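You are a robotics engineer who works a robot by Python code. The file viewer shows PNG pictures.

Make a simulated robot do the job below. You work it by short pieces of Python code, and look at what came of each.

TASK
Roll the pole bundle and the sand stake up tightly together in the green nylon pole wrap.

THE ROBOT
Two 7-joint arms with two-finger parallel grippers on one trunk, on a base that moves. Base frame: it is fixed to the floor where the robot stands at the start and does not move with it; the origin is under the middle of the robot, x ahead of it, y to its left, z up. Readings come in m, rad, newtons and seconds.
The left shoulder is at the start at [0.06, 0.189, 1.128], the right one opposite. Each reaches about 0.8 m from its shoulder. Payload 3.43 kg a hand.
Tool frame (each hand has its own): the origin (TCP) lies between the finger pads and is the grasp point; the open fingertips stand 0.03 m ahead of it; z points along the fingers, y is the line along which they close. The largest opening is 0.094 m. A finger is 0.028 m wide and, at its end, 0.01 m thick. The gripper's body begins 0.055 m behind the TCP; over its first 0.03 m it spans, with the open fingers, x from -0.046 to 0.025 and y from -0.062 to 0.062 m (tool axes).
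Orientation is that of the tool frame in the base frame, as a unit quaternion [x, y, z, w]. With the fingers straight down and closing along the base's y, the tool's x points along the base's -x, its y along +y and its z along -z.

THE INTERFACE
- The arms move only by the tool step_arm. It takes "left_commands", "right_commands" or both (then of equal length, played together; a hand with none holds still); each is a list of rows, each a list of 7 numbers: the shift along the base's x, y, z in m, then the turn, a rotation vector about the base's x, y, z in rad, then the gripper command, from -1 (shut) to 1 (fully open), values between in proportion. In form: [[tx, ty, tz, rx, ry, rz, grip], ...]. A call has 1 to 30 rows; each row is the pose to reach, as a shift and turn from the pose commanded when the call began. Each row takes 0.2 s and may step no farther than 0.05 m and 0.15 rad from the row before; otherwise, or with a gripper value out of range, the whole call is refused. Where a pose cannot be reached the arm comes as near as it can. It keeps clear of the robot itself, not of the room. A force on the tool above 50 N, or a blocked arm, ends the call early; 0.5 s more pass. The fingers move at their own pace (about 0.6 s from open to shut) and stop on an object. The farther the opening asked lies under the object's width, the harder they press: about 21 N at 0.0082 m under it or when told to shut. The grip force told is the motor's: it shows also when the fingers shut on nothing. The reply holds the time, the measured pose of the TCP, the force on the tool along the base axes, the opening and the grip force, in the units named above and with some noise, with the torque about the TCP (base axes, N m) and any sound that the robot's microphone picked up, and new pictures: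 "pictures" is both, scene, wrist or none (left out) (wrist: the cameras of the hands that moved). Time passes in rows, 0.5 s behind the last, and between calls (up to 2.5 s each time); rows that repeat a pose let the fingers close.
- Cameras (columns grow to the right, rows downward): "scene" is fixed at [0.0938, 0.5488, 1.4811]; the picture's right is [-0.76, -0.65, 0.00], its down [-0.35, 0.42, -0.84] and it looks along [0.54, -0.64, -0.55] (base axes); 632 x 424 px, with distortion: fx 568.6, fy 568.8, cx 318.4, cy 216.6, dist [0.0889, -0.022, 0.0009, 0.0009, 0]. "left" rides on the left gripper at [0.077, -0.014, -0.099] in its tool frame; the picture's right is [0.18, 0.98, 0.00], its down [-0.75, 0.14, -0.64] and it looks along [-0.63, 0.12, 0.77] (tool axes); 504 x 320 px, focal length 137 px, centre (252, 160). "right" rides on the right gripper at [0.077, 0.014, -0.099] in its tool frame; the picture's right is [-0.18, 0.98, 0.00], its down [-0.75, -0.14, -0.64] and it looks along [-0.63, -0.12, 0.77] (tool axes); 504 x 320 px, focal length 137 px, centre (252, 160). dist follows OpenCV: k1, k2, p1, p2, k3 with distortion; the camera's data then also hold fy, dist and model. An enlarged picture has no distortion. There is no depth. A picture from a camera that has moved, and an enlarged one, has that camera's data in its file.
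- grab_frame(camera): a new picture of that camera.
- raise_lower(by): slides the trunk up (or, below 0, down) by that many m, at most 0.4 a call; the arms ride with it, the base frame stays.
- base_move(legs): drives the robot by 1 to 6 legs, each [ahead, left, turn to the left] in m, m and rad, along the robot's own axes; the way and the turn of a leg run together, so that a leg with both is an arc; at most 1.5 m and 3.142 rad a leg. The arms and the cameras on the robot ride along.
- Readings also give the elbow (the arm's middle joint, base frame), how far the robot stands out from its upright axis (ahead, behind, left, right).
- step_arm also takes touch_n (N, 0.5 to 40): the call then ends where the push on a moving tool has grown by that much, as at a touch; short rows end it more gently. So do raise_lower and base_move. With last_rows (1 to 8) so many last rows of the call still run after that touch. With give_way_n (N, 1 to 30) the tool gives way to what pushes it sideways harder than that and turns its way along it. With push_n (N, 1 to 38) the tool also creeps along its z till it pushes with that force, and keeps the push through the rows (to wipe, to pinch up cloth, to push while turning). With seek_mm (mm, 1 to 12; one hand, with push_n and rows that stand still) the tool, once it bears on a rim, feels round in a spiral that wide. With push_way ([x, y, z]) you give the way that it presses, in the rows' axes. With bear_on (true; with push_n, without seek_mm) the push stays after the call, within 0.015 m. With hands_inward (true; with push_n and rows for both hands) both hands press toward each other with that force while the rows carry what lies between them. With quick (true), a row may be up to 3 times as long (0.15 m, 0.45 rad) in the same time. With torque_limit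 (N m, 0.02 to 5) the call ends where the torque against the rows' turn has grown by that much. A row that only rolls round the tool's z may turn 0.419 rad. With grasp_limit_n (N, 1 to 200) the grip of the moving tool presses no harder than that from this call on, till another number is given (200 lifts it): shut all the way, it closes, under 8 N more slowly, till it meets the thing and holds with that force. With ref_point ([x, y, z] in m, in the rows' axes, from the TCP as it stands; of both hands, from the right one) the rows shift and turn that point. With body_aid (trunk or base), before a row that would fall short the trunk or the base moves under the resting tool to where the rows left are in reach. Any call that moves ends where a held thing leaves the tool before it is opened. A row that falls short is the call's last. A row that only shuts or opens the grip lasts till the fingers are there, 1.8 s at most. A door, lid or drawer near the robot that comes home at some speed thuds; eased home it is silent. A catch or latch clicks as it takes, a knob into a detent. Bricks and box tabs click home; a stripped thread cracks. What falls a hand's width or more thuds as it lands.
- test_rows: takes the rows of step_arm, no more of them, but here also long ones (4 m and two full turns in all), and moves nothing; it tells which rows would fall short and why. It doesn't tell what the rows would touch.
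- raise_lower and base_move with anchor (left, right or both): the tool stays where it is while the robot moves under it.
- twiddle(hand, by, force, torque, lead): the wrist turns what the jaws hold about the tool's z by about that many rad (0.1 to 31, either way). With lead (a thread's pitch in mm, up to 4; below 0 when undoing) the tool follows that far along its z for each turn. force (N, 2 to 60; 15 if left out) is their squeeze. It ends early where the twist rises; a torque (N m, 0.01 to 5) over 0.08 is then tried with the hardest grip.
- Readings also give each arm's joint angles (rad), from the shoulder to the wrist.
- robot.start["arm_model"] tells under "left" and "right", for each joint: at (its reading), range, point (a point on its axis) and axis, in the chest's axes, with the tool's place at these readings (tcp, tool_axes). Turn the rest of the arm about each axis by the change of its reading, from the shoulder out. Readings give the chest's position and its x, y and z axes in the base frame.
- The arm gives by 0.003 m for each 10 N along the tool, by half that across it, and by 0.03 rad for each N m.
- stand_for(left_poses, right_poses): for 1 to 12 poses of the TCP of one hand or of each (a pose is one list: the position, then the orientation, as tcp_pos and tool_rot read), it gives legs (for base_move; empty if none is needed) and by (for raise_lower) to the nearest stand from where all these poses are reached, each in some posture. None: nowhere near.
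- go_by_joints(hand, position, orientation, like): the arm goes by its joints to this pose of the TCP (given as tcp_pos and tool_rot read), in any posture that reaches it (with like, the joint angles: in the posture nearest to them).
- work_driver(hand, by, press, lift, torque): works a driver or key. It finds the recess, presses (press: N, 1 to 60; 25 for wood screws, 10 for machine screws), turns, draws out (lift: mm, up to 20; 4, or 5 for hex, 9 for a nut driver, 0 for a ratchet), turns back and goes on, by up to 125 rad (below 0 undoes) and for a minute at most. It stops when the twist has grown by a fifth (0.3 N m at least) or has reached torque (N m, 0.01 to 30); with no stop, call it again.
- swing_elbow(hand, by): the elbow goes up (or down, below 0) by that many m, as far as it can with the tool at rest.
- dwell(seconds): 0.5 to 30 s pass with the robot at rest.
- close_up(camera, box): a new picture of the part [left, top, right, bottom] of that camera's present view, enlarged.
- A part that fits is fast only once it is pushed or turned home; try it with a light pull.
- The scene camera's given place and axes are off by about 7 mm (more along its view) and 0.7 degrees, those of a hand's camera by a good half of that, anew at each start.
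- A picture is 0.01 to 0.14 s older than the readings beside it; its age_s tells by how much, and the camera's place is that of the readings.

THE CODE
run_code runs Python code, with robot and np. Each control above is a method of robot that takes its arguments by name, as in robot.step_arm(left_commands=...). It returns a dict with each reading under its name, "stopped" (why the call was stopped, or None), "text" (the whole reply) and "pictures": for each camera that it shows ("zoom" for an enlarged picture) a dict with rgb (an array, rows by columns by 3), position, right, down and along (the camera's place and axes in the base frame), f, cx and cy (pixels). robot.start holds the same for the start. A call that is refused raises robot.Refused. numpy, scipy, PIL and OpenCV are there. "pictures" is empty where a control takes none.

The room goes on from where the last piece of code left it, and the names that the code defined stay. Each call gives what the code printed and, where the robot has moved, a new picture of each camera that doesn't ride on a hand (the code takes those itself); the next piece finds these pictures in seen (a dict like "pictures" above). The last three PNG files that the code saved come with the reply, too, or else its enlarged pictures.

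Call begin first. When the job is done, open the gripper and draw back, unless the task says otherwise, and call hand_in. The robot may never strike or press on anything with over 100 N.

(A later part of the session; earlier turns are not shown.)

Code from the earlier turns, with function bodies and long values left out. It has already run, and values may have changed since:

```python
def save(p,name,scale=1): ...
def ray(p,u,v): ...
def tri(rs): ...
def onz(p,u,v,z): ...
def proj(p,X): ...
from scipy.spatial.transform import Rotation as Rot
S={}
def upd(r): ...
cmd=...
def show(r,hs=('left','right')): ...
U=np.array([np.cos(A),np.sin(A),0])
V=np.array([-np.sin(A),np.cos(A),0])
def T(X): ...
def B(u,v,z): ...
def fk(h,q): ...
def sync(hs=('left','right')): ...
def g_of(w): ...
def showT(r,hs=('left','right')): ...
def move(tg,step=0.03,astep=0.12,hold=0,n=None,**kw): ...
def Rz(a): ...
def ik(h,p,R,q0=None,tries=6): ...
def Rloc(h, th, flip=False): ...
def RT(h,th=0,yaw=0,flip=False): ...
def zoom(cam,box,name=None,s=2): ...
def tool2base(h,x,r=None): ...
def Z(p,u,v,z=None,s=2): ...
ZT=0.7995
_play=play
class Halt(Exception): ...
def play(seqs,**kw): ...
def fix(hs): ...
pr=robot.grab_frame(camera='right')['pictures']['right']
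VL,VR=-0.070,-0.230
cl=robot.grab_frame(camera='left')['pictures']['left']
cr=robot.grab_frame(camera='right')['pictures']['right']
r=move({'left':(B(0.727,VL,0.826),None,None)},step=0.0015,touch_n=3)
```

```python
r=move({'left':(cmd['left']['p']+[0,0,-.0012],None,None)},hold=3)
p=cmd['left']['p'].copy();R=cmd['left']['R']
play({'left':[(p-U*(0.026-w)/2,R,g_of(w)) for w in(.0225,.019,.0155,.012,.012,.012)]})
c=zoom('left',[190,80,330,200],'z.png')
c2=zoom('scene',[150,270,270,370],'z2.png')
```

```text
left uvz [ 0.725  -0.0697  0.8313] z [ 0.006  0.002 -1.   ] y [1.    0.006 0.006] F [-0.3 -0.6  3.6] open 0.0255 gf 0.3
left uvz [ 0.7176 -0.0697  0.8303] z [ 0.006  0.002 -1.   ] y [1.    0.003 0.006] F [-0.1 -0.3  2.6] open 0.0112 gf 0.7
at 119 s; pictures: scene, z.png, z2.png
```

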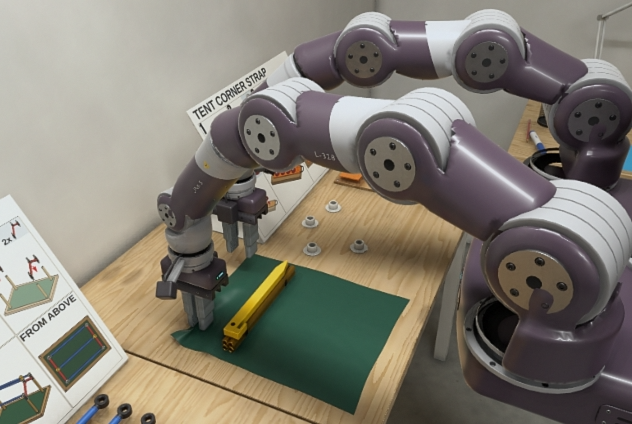

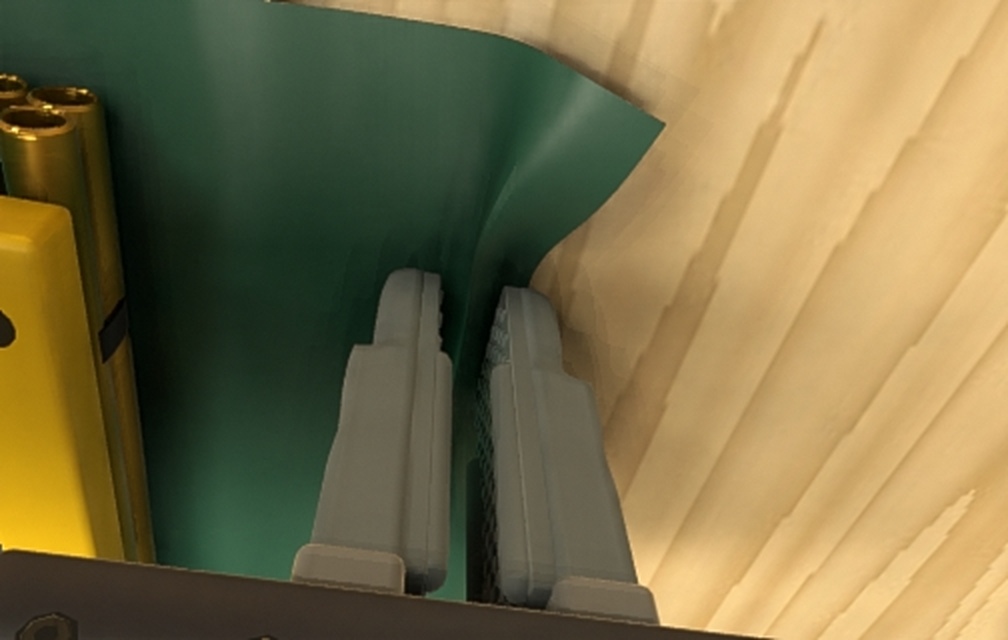

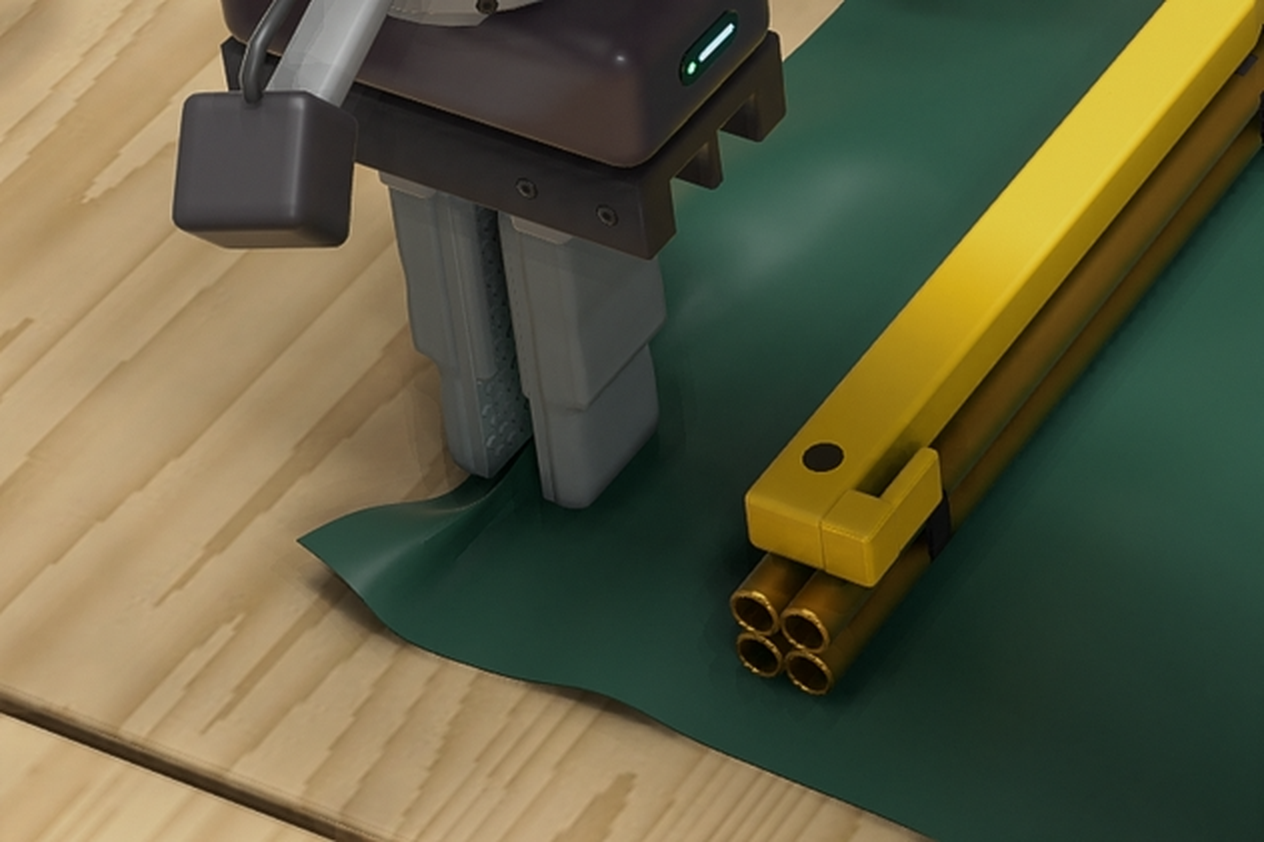

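```python
play({'left':[(p-U*(0.026-w)/2,R,g_of(w)) for w in(.008,.004)]+[(p-U*.011,R,-1)]*4})
move({'right':(B(0.727,VR,0.84),RT('right'),g_of(.026))},step=.01,hold=1)
c=zoom('left',[190,80,330,200],'z.png')
cr=zoom('right',[180,70,320,190],'z3.png')
c2=zoom('scene',[150,230,310,370],'z2.png')
```

```text
left uvz [ 0.7147 -0.0692  0.832 ] z [ 0.008  0.003 -1.   ] y [1.    0.003 0.008] F [0.3 0.  1.3] open 0.0018 gf 20.6
right uvz [ 0.726  -0.2319  0.8386] z [ 0.003  0.002 -1.   ] y [-1.    -0.    -0.003] F [ 0.   0.1 -0.2] open 0.0262 gf 0.0
at 122 s; pictures: scene, z.png, z3.png, z2.png
```

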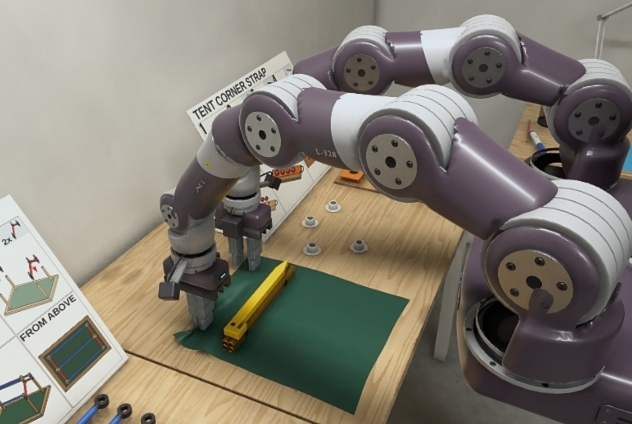

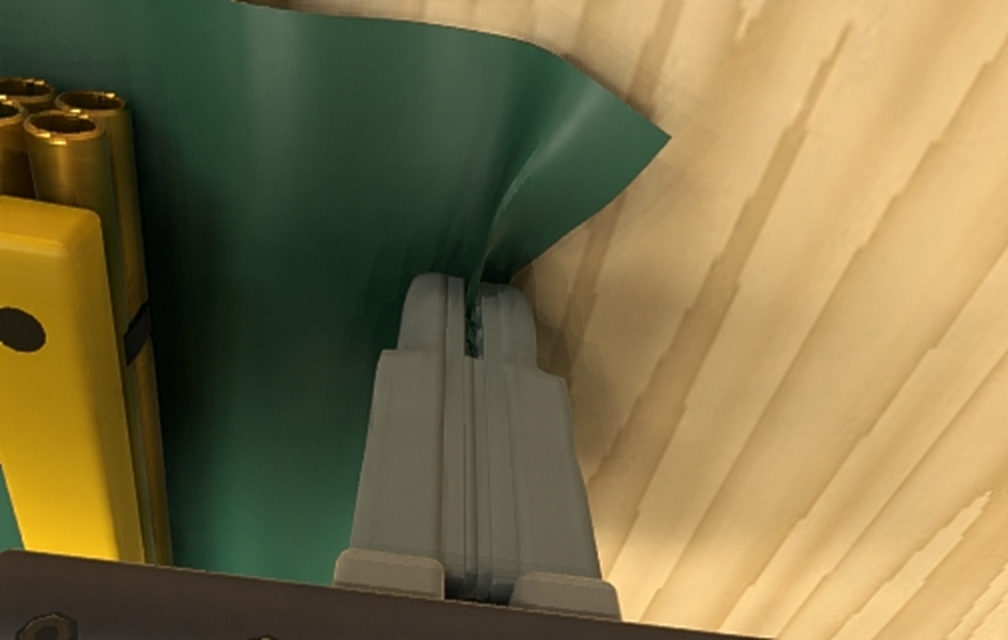

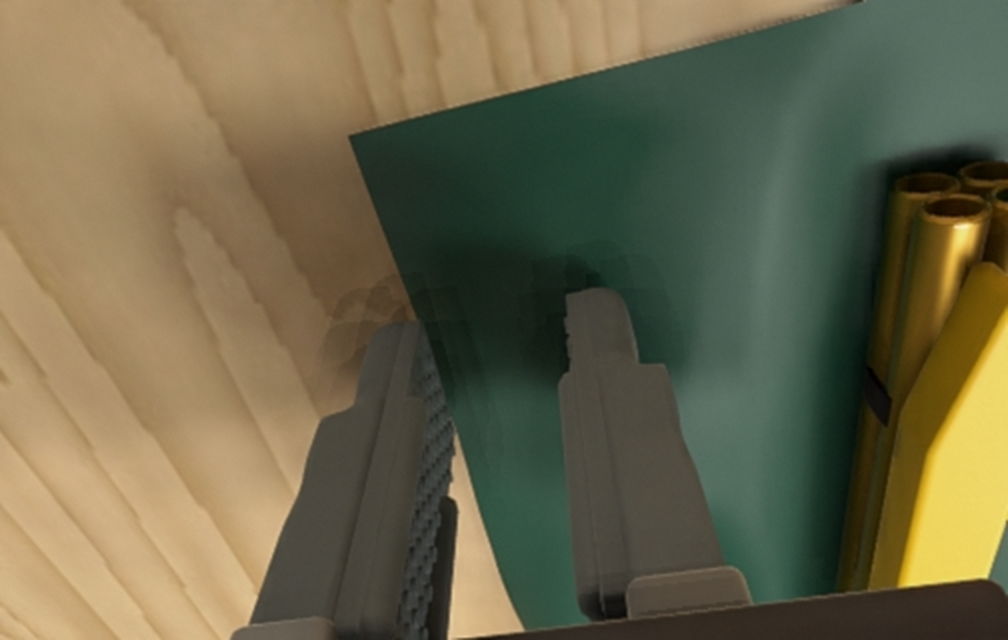

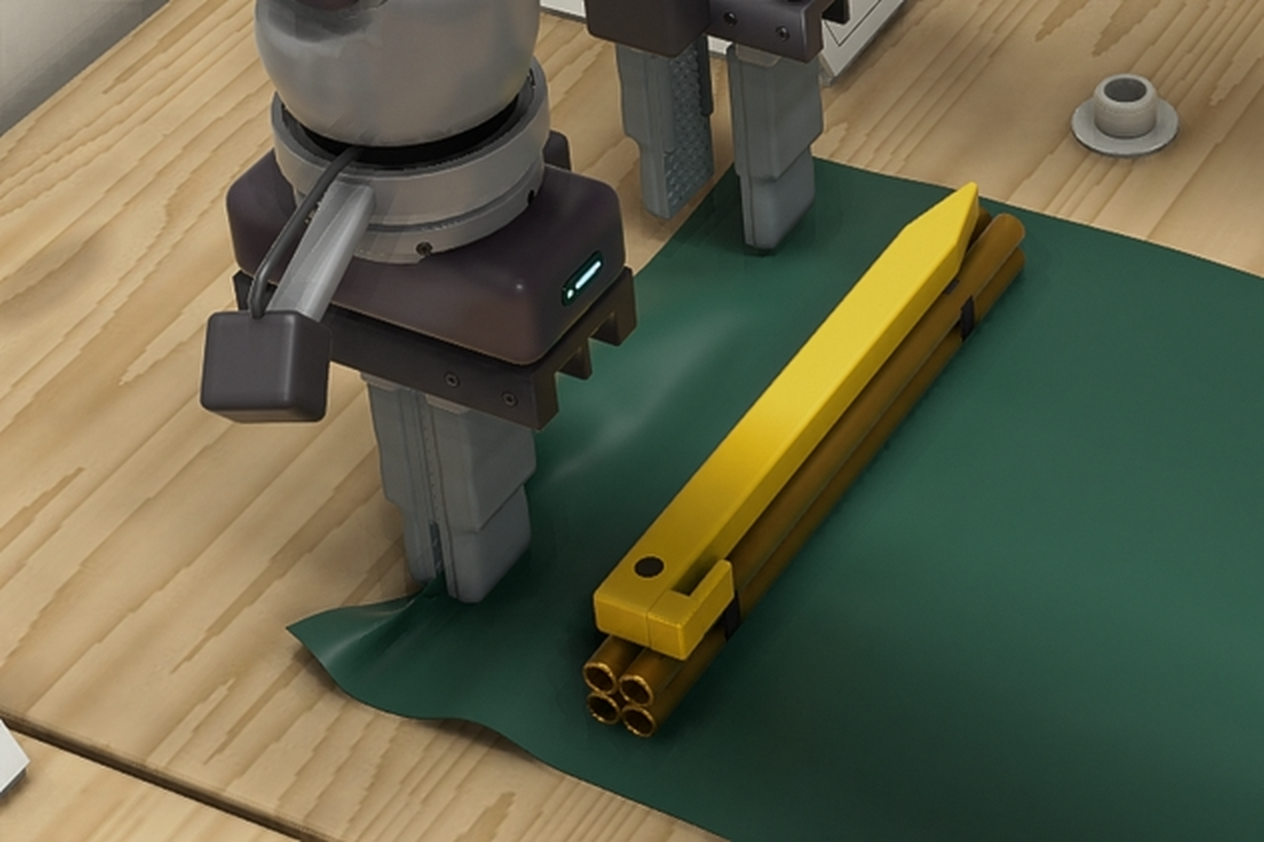

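```python
E=[T(Z(cr,*q,z=ZT+.001)) for q in[(350,135),(420,325),(460,440),(520,620)]];print(E)
ue=E[2][0]-0.001
ur=ue-0.006-0.013
move({'right':(B(ur+.001,VR,0.837),None,None)},step=.01,hold=1)
r=move({'right':(B(ur+.001,VR,0.826),None,None)},step=0.0015,touch_n=3)
r=move({'right':(cmd['right']['p']+[0,0,-.0012],None,None)},hold=3)
cr=zoom('right',[180,70,320,190],'z3.png')
```

```text
[array([ 0.7487, -0.2805,  0.8005]), array([ 0.7465, -0.2422,  0.8005]), array([ 0.7453, -0.2113,  0.8005]), array([ 0.7434, -0.1434,  0.8005])]
right uvz [ 0.727  -0.2316  0.8359] z [ 0.003  0.002 -1.   ] y [-1.    -0.    -0.003] F [ 0.4 -0.2  0.1] open 0.0262 gf 0.0
STOPPED stopped in row 7 (right hand): the force on the tool changed by as much as was asked; the commanded pose now lies on the row's line, as far along as the tool got
right uvz [ 0.7272 -0.2308  0.8311] z [ 0.003  0.002 -1.   ] y [-1.    -0.    -0.003] F [0.5 0.4 0.6] open 0.0262 gf 0.0
right uvz [ 0.7266 -0.2319  0.8305] z [ 0.004  0.001 -1.   ] y [-1.    -0.    -0.004] F [-1.3  0.5  4.7] open 0.0262 gf 0.0
at 126 s; pictures: scene, z3.png
```

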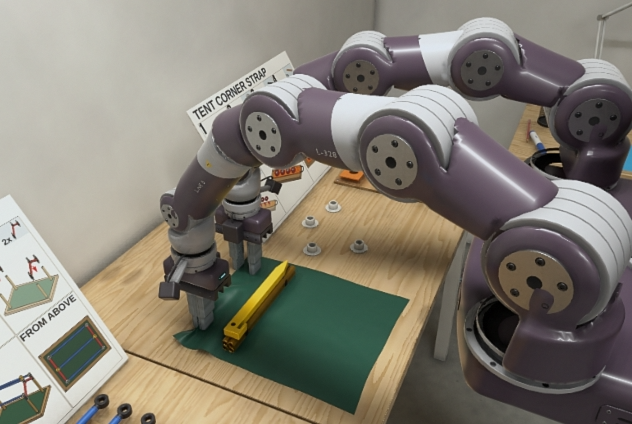

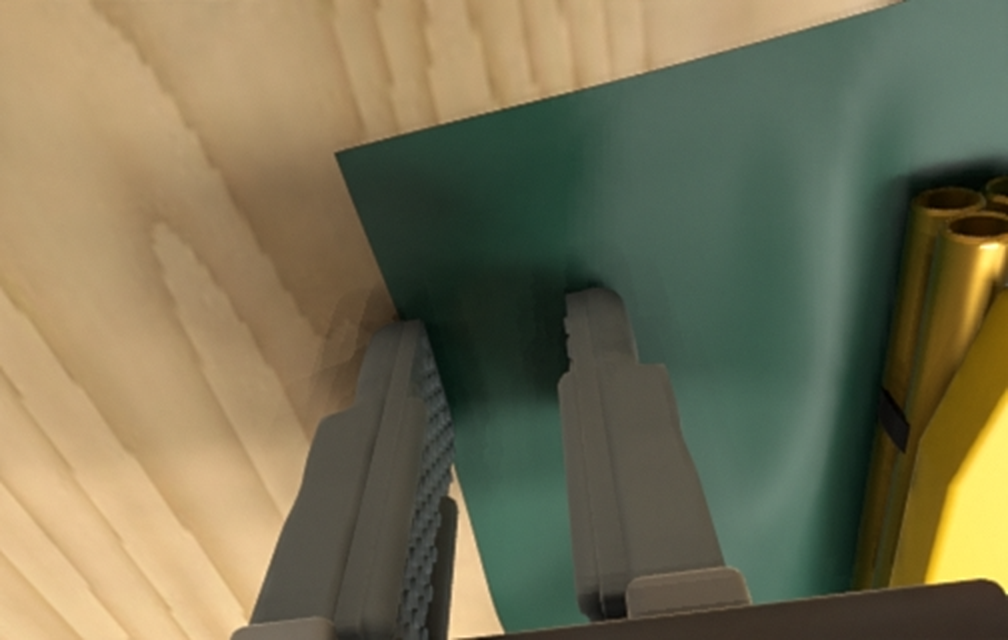

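```python
p=cmd['right']['p'].copy();R=cmd['right']['R']
play({'right':[(p-U*(0.026-w)/2,R,g_of(w)) for w in(.0225,.019,.0155,.012,.008,.004)]+[(p-U*.011,R,-1)]*4})
cr=zoom('right',[180,70,320,190],'z3.png')
if S['right_opening']>0.0008:
    move({h:(cmd[h]['p']+B(-0.003,0,0.02),None,None) for h in('left','right')},step=0.005,hold=2)
c=zoom('left',[130,50,330,200],'z.png')
c2=zoom('scene',[150,230,310,370],'z2.png')
```

```text
right uvz [ 0.7157 -0.2314  0.8312] z [ 0.003 -0.    -1.   ] y [-1.     0.002 -0.003] F [ 0.2 -0.1  2.6] open 0.0019 gf 20.8
left uvz [ 0.7129 -0.0693  0.8505] z [ 0.004  0.001 -1.   ] y [1.    0.006 0.004] F [ 0.6  0.2 -0.7] open 0.0018 gf 20.7
right uvz [ 0.7121 -0.2316  0.8491] z [ 0.  0. -1.] y [-1.     0.002  0.   ] F [ 0.3 -0.1 -0.1] open 0.0019 gf 21.3
at 130 s; pictures: scene, z3.png, z.png, z2.png
```

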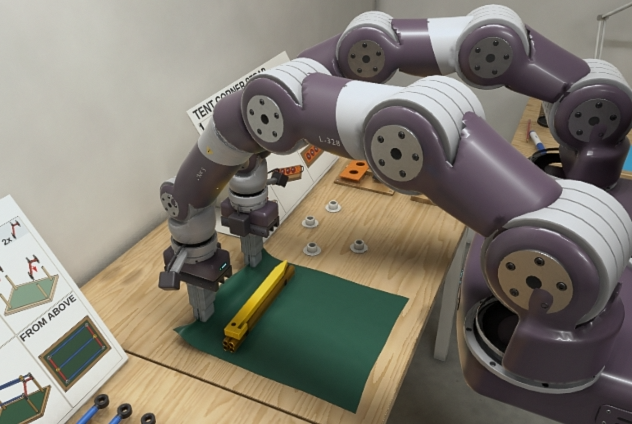

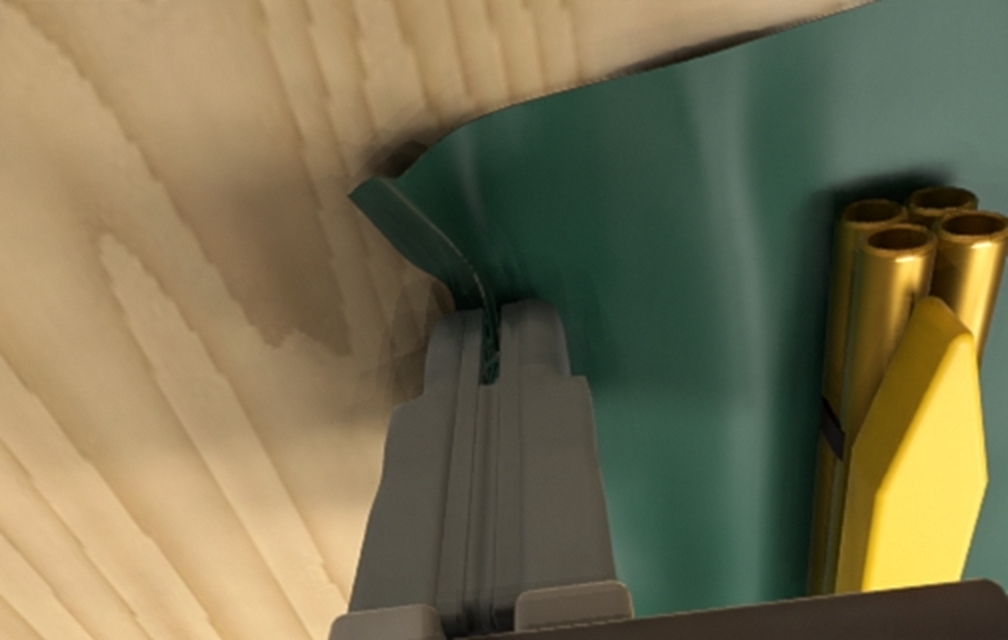

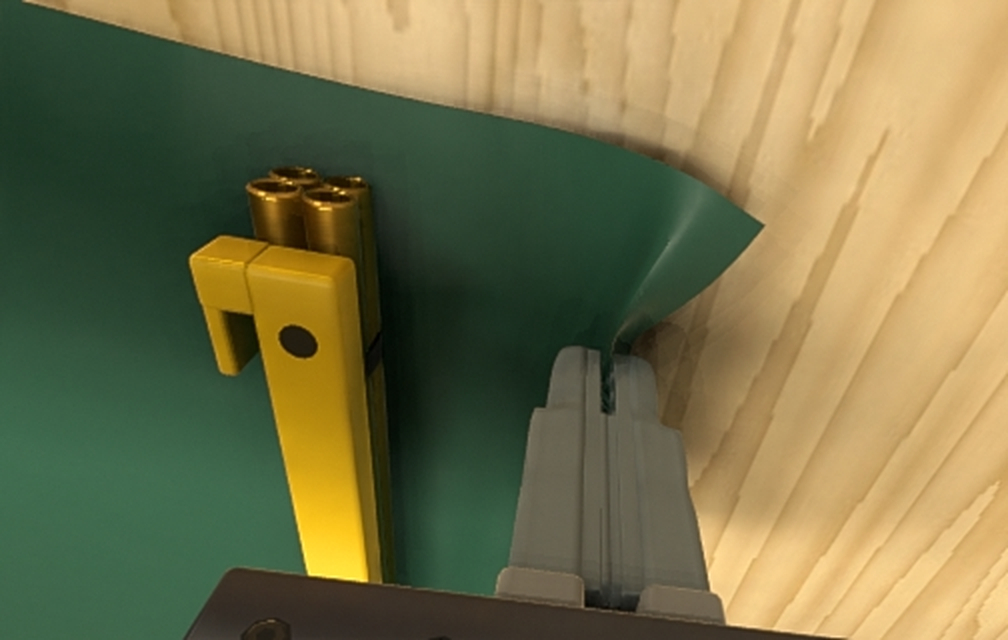

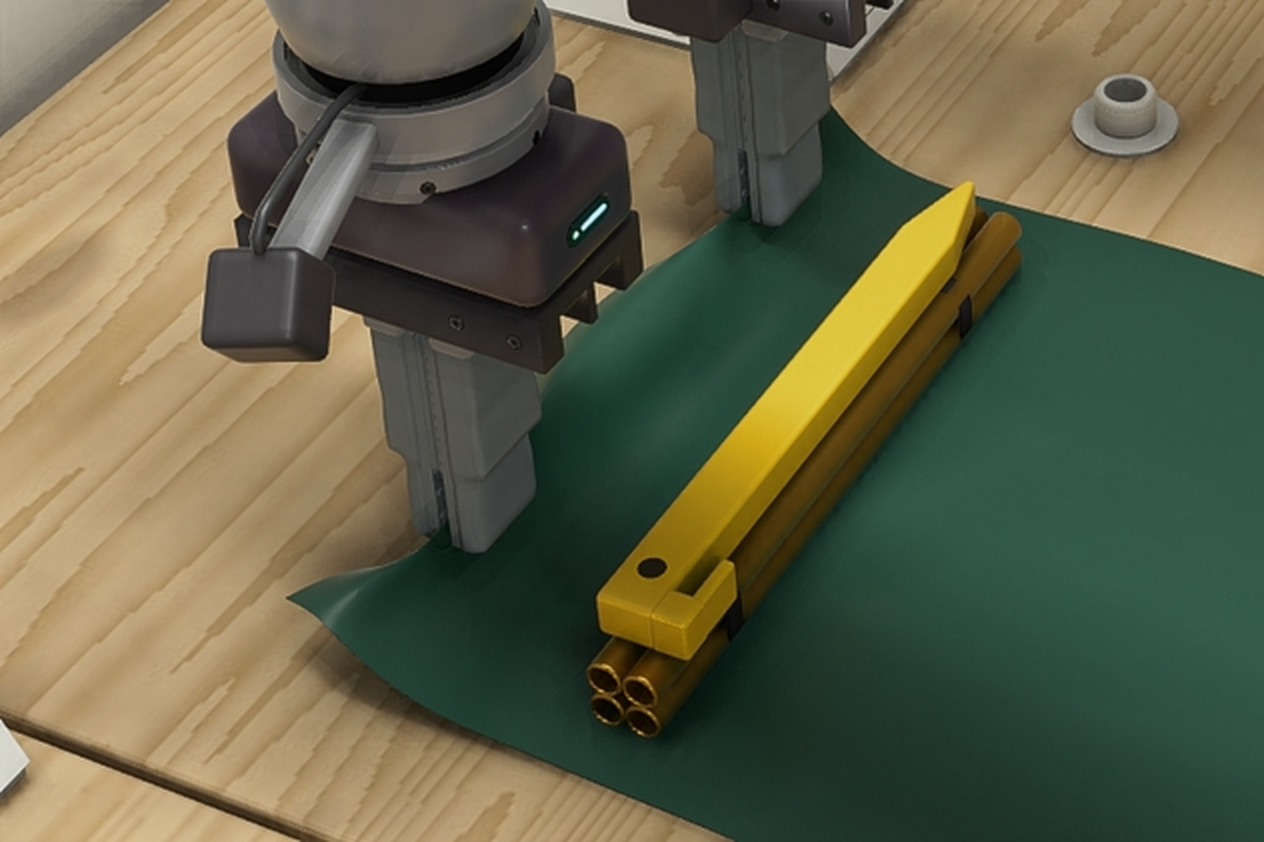

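```python
VV={'left':VL,'right':VR}
def pose(h,u,z,th,v=None,y=0.0):
    """pose whose fingertip middle (shifted by y toward the near/lower finger) is at (u,z above table)"""
    t=np.radians(th)
    zt=np.array([np.sin(t),-np.cos(t)]);n=np.array([-np.cos(t),-np.sin(t)])
    q=np.array([u,z])-0.03*zt-y*n
    return B(q[0],VV[h] if v is None else v,ZT+q[1]),RT(h,th)
def tip(h):
    x=T(tool2base(h,[0,0,.03]));zt=T(Rot.from_quat(S[h+'_tool_rot']).apply([0,0,1]))
    return np.array([x[0],x[1],x[2]-ZT]).round(4),round(float(np.degrees(np.arctan2(zt[0],-zt[2]))),1)
print(tip('left'),tip('right'))
way=[(0.655+0.054*np.cos(a),0.008+0.054*np.sin(a),0) for a in np.radians(np.linspace(20,80,12))]
play({h:[(*pose(h,*w),-1) for w in way]+[(*pose(h,*way[-1]),-1)]*2 for h in VV})
print(tip('left'),tip('right'))
c=zoom('left',[130,50,330,200],'z.png')
cr=zoom('right',[170,50,370,200],'z3.png')
c2=zoom('scene',[150,230,310,370],'z2.png')
```

```text
(array([ 0.713 , -0.0693,  0.021 ]), 0.3) (array([ 0.7121, -0.2316,  0.0196]), 0.0)
left uvz [ 0.6659 -0.0706  0.8921] z [-0.002 -0.004 -1.   ] y [ 1.    -0.001 -0.002] F [-0.4 -0.9  0.1] open 0.0018 gf 21.0
right uvz [ 0.6634 -0.2302  0.8906] z [-0.005 -0.004 -1.   ] y [-1.     0.004  0.005] F [-0.2 -0.8  1.1] open 0.0019 gf 21.1
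(array([ 0.6659, -0.0708,  0.0626]), -0.1) (array([ 0.6633, -0.2303,  0.0611]), -0.3)
at 133 s; pictures: scene, z.png, z3.png, z2.png
```

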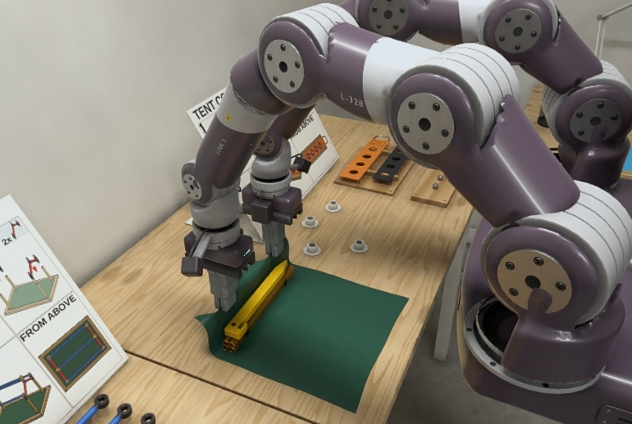

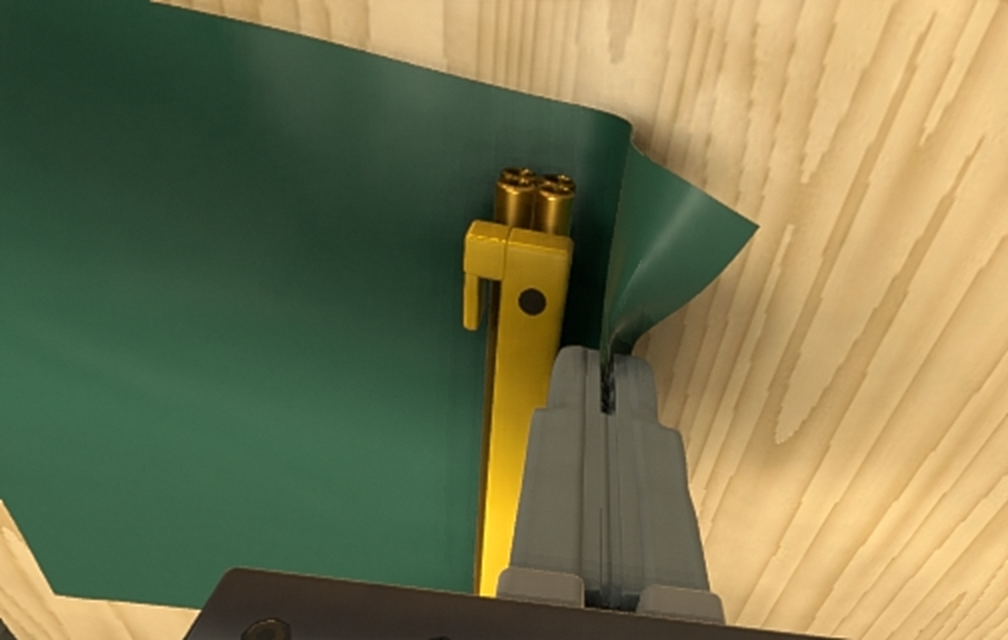

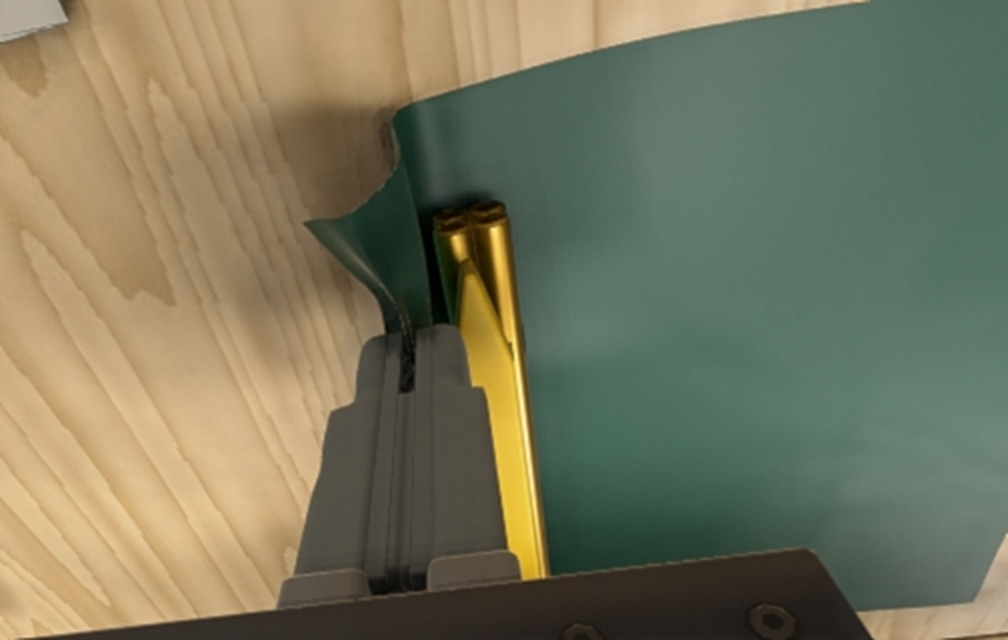

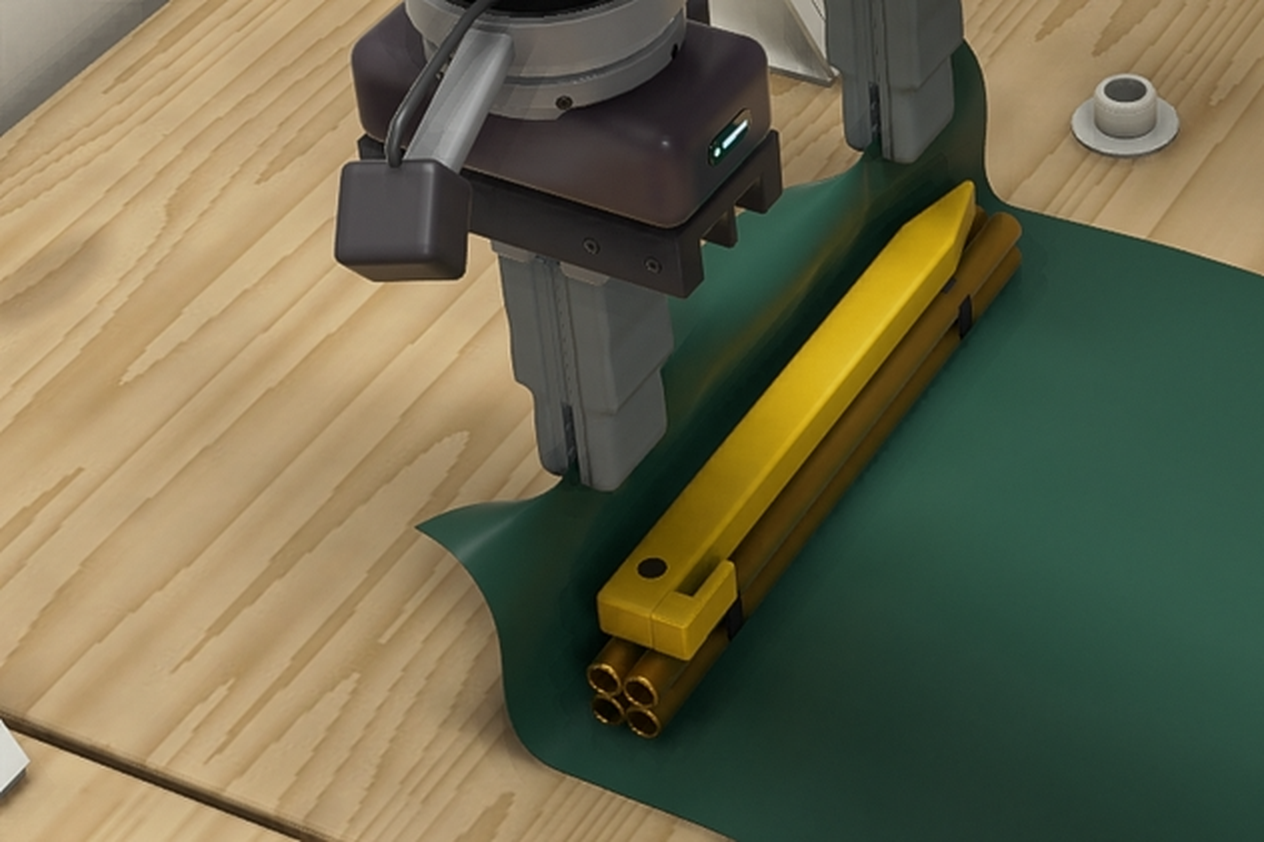

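```python
def path(way,n):
    way=np.array(way,float);out=[]
    for a,b,k in zip(way[:-1],way[1:],n if hasattr(n,'__len__') else [n]*len(way)):
        out+=[a+(b-a)*(i+1)/k for i in range(k)]
    return out
way=path([(0.6644,0.061,0),(0.652,0.061,25),(0.640,0.055,60)],7)
seq={h:[(*pose(h,*w),-1) for w in way]+[(*pose(h,*way[-1]),-1)]*2 for h in VV}
_play(seq,test=True)
r=play(seq)
print(tip('left'),tip('right'),r['left_joint angles'])
c=zoom('left',[130,50,330,200],'z.png')
cr=zoom('right',[170,50,370,200],'z3.png')
c2=zoom('scene',[170,230,330,370],'z2.png')
```

```text
every row is in reach
left uvz [ 0.6147 -0.0706  0.8708] z [ 0.865 -0.002 -0.502] y [ 0.502 -0.004  0.865] F [-0.9 -0.  -0.2] open 0.0018 gf 21.5
right uvz [ 0.6125 -0.23    0.8715] z [ 0.864 -0.004 -0.503] y [-0.503  0.001 -0.864] F [-1.3  0.3  0.5] open 0.0019 gf 21.3
(array([ 0.6406, -0.0707,  0.0562]), 59.9) (array([ 0.6385, -0.2301,  0.0569]), 59.8) [-0.447, 0.272, 1.669, 1.084, -2.662, 0.941, 1.506]
at 137 s; pictures: scene, z.png, z3.png, z2.png
```

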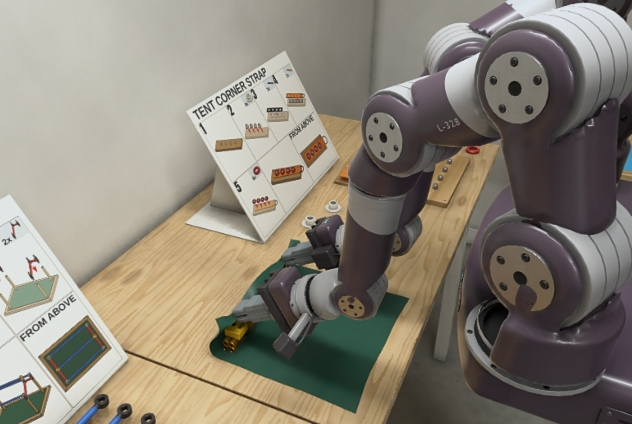

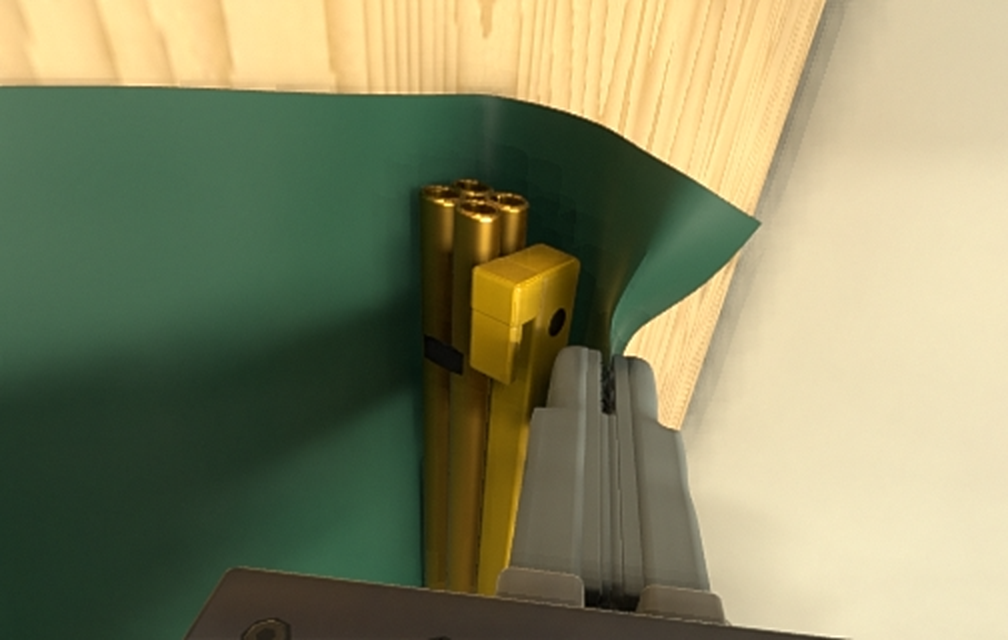

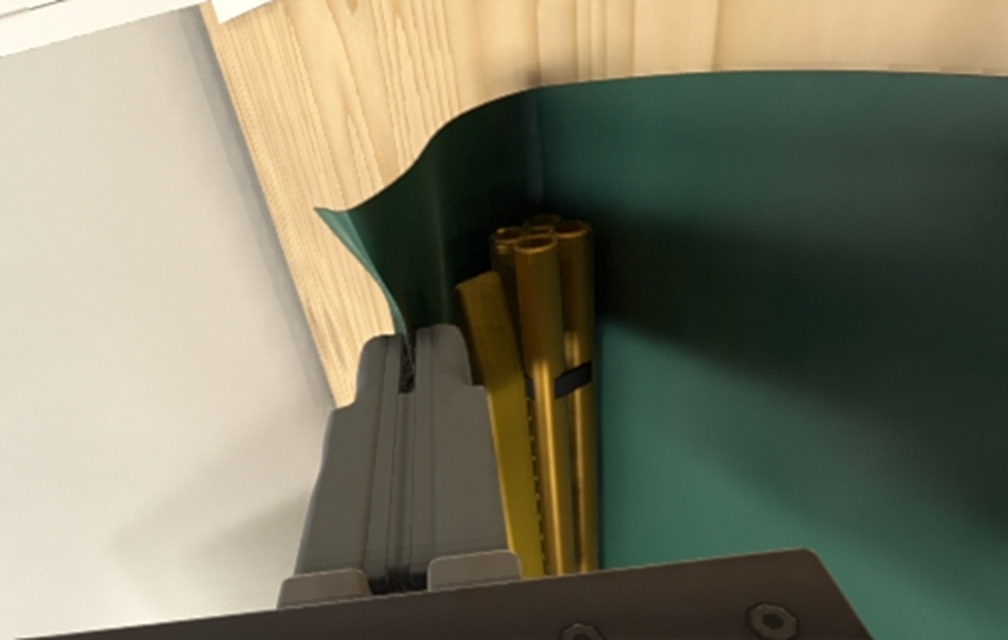

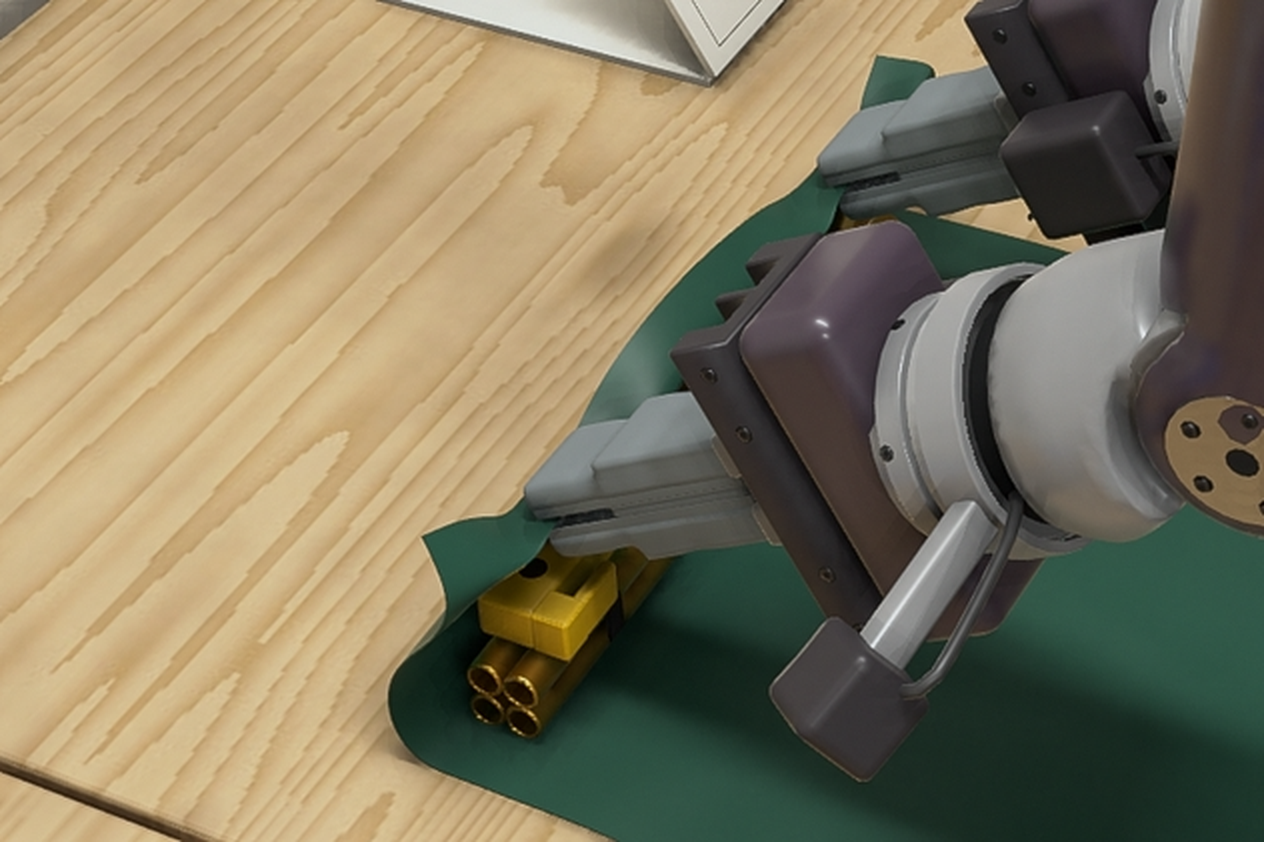

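```python
def onv(p,x,y,v,s=2):
    o,d=ray(p,x/s,y/s);X=o+d*(v-o@V)/(d@V);t=T(X);return np.array([t[0],t[2]-ZT]).round(4)
print('tubes L',[onv(c,*q,-0.038) for q in[(440,193),(470,187),(478,208),(511,202)]])
print('stake L',[onv(c,*q,-0.048) for q in[(472,268),(513,285),(580,260),(541,243)]])
print('edge L',[onv(c,*q,-0.015) for q in[(300,92),(480,94),(550,107),(610,130),(680,175),(761,223)]])
print('tubes R',[onv(cr,*q,-0.258) for q in[(573,228),(543,219),(535,242),(510,234)]])
way=path([(0.640,0.055,60),(0.628,0.047,60)],5)
r=play({h:[(*pose(h,*w),-1) for w in way]+[(*pose(h,*way[-1]),-1)]*2 for h in VV})
print(tip('left'),tip('right'),r['left_joint angles'],r['right_joint angles'])
c=zoom('left',[130,50,330,200],'z.png')
cr=zoom('right',[170,50,370,200],'z3.png')
c2=zoom('scene',[170,230,330,370],'z2.png')
```

```text
tubes L [array([0.6318, 0.0095]), array([0.6423, 0.0096]), array([0.6319, 0.0206]), array([0.6429, 0.0217])]
stake L [array([0.6235, 0.0263]), array([0.6239, 0.0375]), array([0.6502, 0.0389]), array([0.6509, 0.0264])]
edge L [array([0.5904, 0.0184]), array([0.6279, 0.0229]), array([0.6365, 0.0338]), array([0.6332, 0.0498]), array([0.6172, 0.0719]), array([0.606 , 0.0893])]
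tubes R [array([0.6309, 0.0121]), array([0.6428, 0.0117]), array([0.6319, 0.0228]), array([0.6419, 0.0228])]
DEVIATION left 0.0081 0.005 ['left hand out of reach, approached as far as the arm can: row 4 (row 4: joint 3, 6 at its end (1 is at the shoulder); short by 0.005 m and 0.017 rad)']
left uvz [ 0.6091 -0.07    0.8653] z [ 0.865 -0.002 -0.502] y [ 0.502 -0.004  0.865] F [0.8 0.1 0.3] open 0.0018 gf 21.0
right uvz [ 0.6045 -0.2313  0.8635] z [ 0.864 -0.004 -0.503] y [-0.503  0.001 -0.864] F [ 0.3 -1.1 -0.4] open 0.0019 gf 21.2
(array([ 0.6351, -0.0701,  0.0507]), 59.9) (array([ 0.6304, -0.2315,  0.0489]), 59.8) [-0.454, 0.286, 1.677, 1.077, -2.658, 0.955, 1.515] [-0.496, 0.314, 1.649, 1.096, -2.616, 0.972, 1.522]
at 138 s; pictures: scene, z.png, z3.png, z2.png
```

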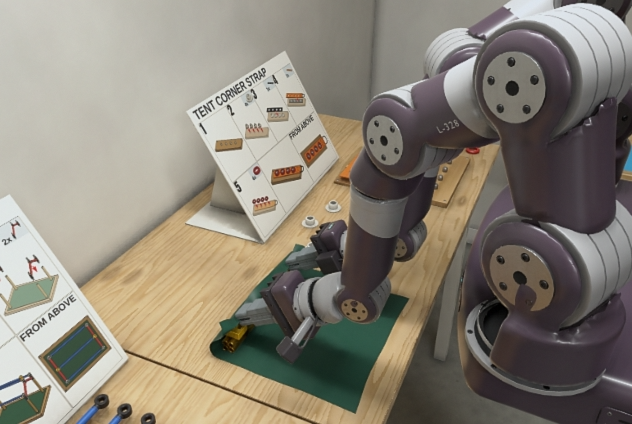

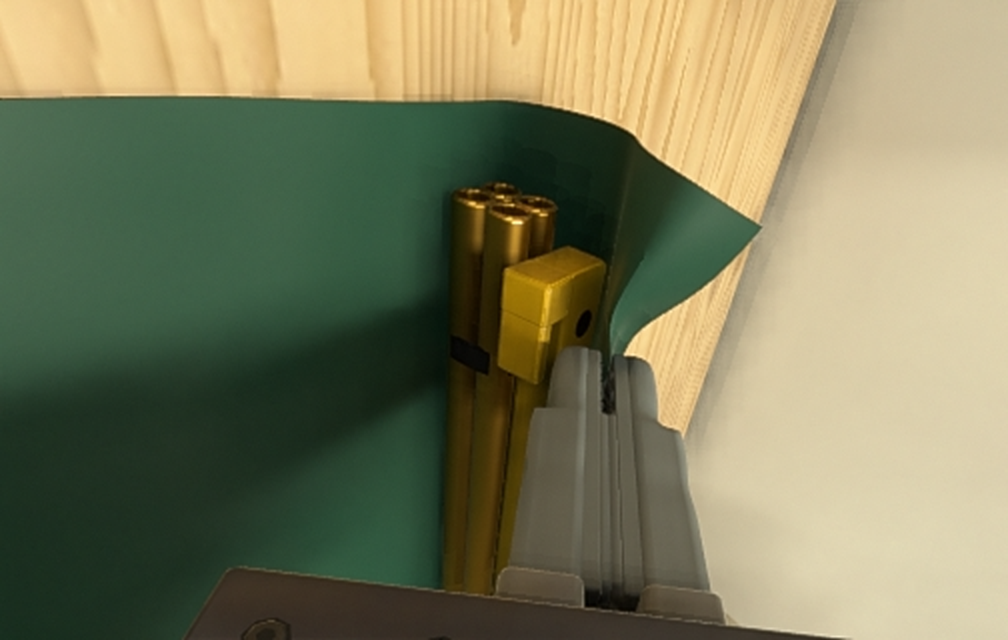

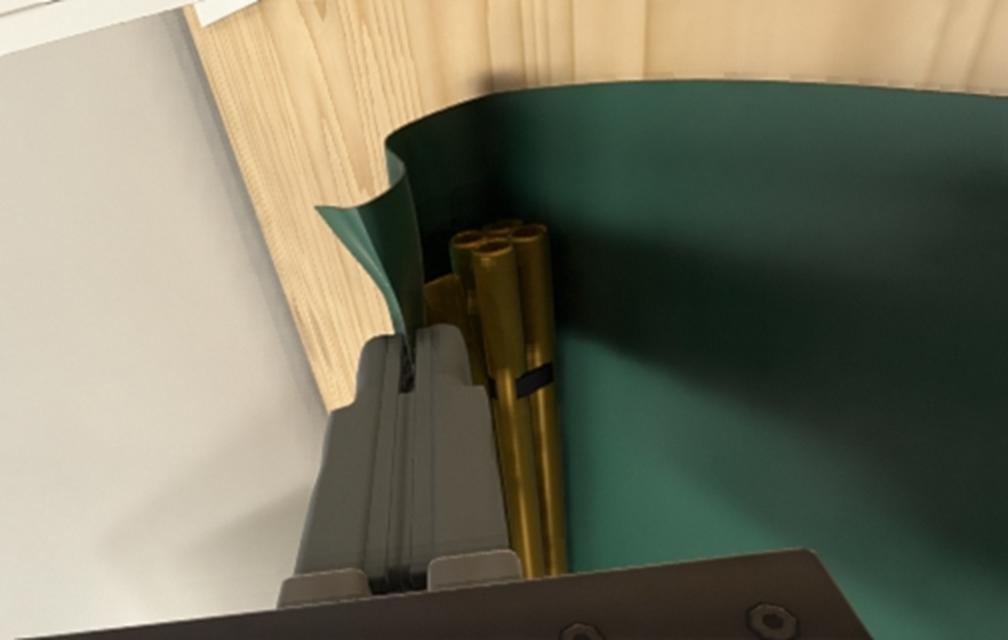

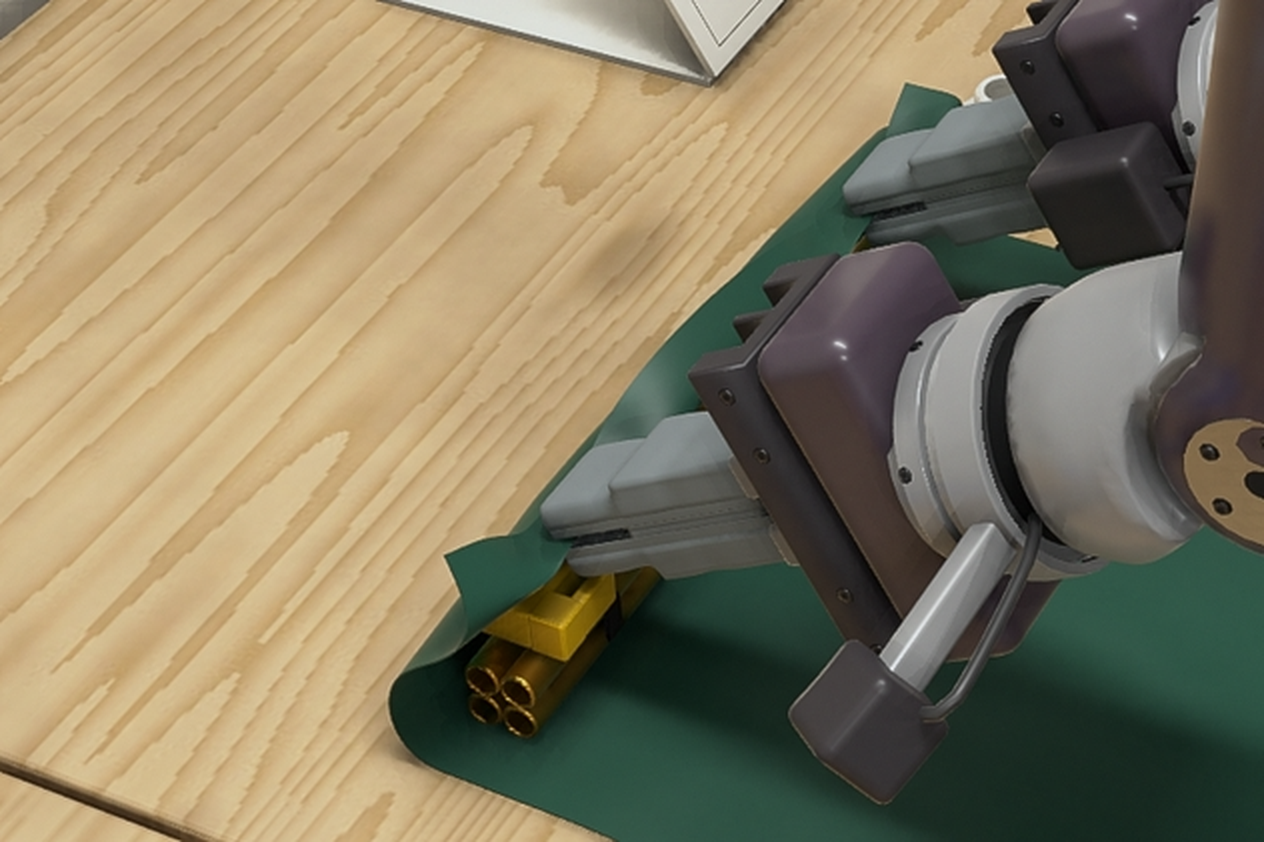

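```python
sync()
def ikT(h,p,R,ub,zc,q0):
    Rb=Rz(15.3);c=B(ub,-0.153,zc)
    return ik(h,Rb.inv().apply(p-c),Rb.inv()*R,q0=q0,tries=1)
qf=S['left_joint angles'];q0=[-0.2,1.1,0.26,0.93,0,0.8,-1.37]
for ub in(0.156,0.10):
  for zc in(1.0,1.05,1.1,1.17):
    out=[]
    for u,z,th in[(.62,.02,60),(.62,.02,70),(.56,.02,70),(.5,.02,70)]:
        e,q=ikT('left',*pose('left',u,z,th,v=-0.09),ub,zc,qf);out.append((round(e,3),round(q[4],2)))
    for u,z,th in[(.66,.0,0),(.66,.06,0),(.62,0,-15),(.56,0,-20)]:
        e,q=ikT('left',*pose('left',u,z,th,v=-0.09),ub,zc,q0);out.append(round(e,3))
    print(ub,zc,[tuple(map(float,o)) if isinstance(o,tuple) else float(o) for o in out])
```

```text
0.156 1.0 [(0.013, -2.34), (0.007, -2.46), (0.03, -2.31), (0.046, -2.09), 0.0, 0.0, 0.014, 0.009]
0.156 1.05 [(0.0, -2.54), (0.02, -2.48), (0.034, -2.33), (0.049, -2.08), 0.0, 0.0, 0.007, 0.0]
0.156 1.1 [(0.001, -2.52), (0.031, -2.5), (0.047, -2.34), (0.058, -2.09), 0.001, 0.0, 0.0, 0.0]
0.156 1.17 [(0.007, -2.55), (0.04, -2.49), (0.058, -2.32), (0.068, -2.06), 0.0, 0.0, 0.0, 0.0]
0.1 1.0 [(0.002, -2.37), (0.0, -2.55), (0.013, -2.45), (0.031, -2.3), 0.002, 0.015, 0.034, 0.029]
0.1 1.05 [(0.005, -2.53), (0.004, -2.59), (0.021, -2.48), (0.035, -2.32), 0.0, 0.002, 0.023, 0.016]
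0.1 1.1 [(0.001, -2.6), (0.015, -2.6), (0.032, -2.49), (0.048, -2.33), 0.0, 0.0, 0.015, 0.007]
0.1 1.17 [(0.001, -2.61), (0.018, -2.6), (0.041, -2.48), (0.059, -2.3), 0.0, 0.0, 0.008, 0.0]
at 138 s; pictures: none, as the robot has not moved
```

```python
t0=tip('left')[0];u0,z0=t0[0],t0[2]
seq=[(*pose('left',u0,z0+.001,59,y=-(w-.002)/2),g_of(w)) for w in(.006,.010,.014,.014)]
play({'left':seq})
c=zoom('left',[130,50,330,200],'z.png')
p,R=pose('left',u0-.025,z0+.035,50)
move({'left':(p,R,None)},step=.008,hold=1)
p,R=pose('left',0.60,0.12,0,v=-0.03)
r=move({'left':(p,R,None)},step=.012,astep=.08,hold=1);print(r['left_joint angles'])
c=zoom('left',[130,50,400,220],'z3.png')
c2=zoom('scene',[170,230,330,370],'z2.png')
```

```text
left uvz [ 0.6077 -0.0701  0.8625] z [ 0.855 -0.001 -0.518] y [0.518 0.004 0.855] F [ 0.5 -1.2  0.6] open 0.0144 gf 0.1
left uvz [ 0.5879 -0.0691  0.9052] z [ 0.761 -0.002 -0.648] y [0.648 0.002 0.761] F [ 0.5  0.2 -0.7] open 0.0144 gf 0.1
DEVIATION left 0.0159 0.232 ["left hand out of reach, approached as far as the arm can: row 9 (row 9: the arm can't take that pose from this posture; short by 0.006 m and 0.07 rad)"]
left uvz [ 0.596  -0.0399  0.9378] z [ 0.23   0.    -0.973] y [0.973 0.002 0.23 ] F [ 0.2  0.5 -0.3] open 0.0144 gf 0.2
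[-0.225, 0.778, -0.044, 2.175, -1.503, 0.052, 0.155]
at 144 s; pictures: scene, z.png, z3.png, z2.png
```

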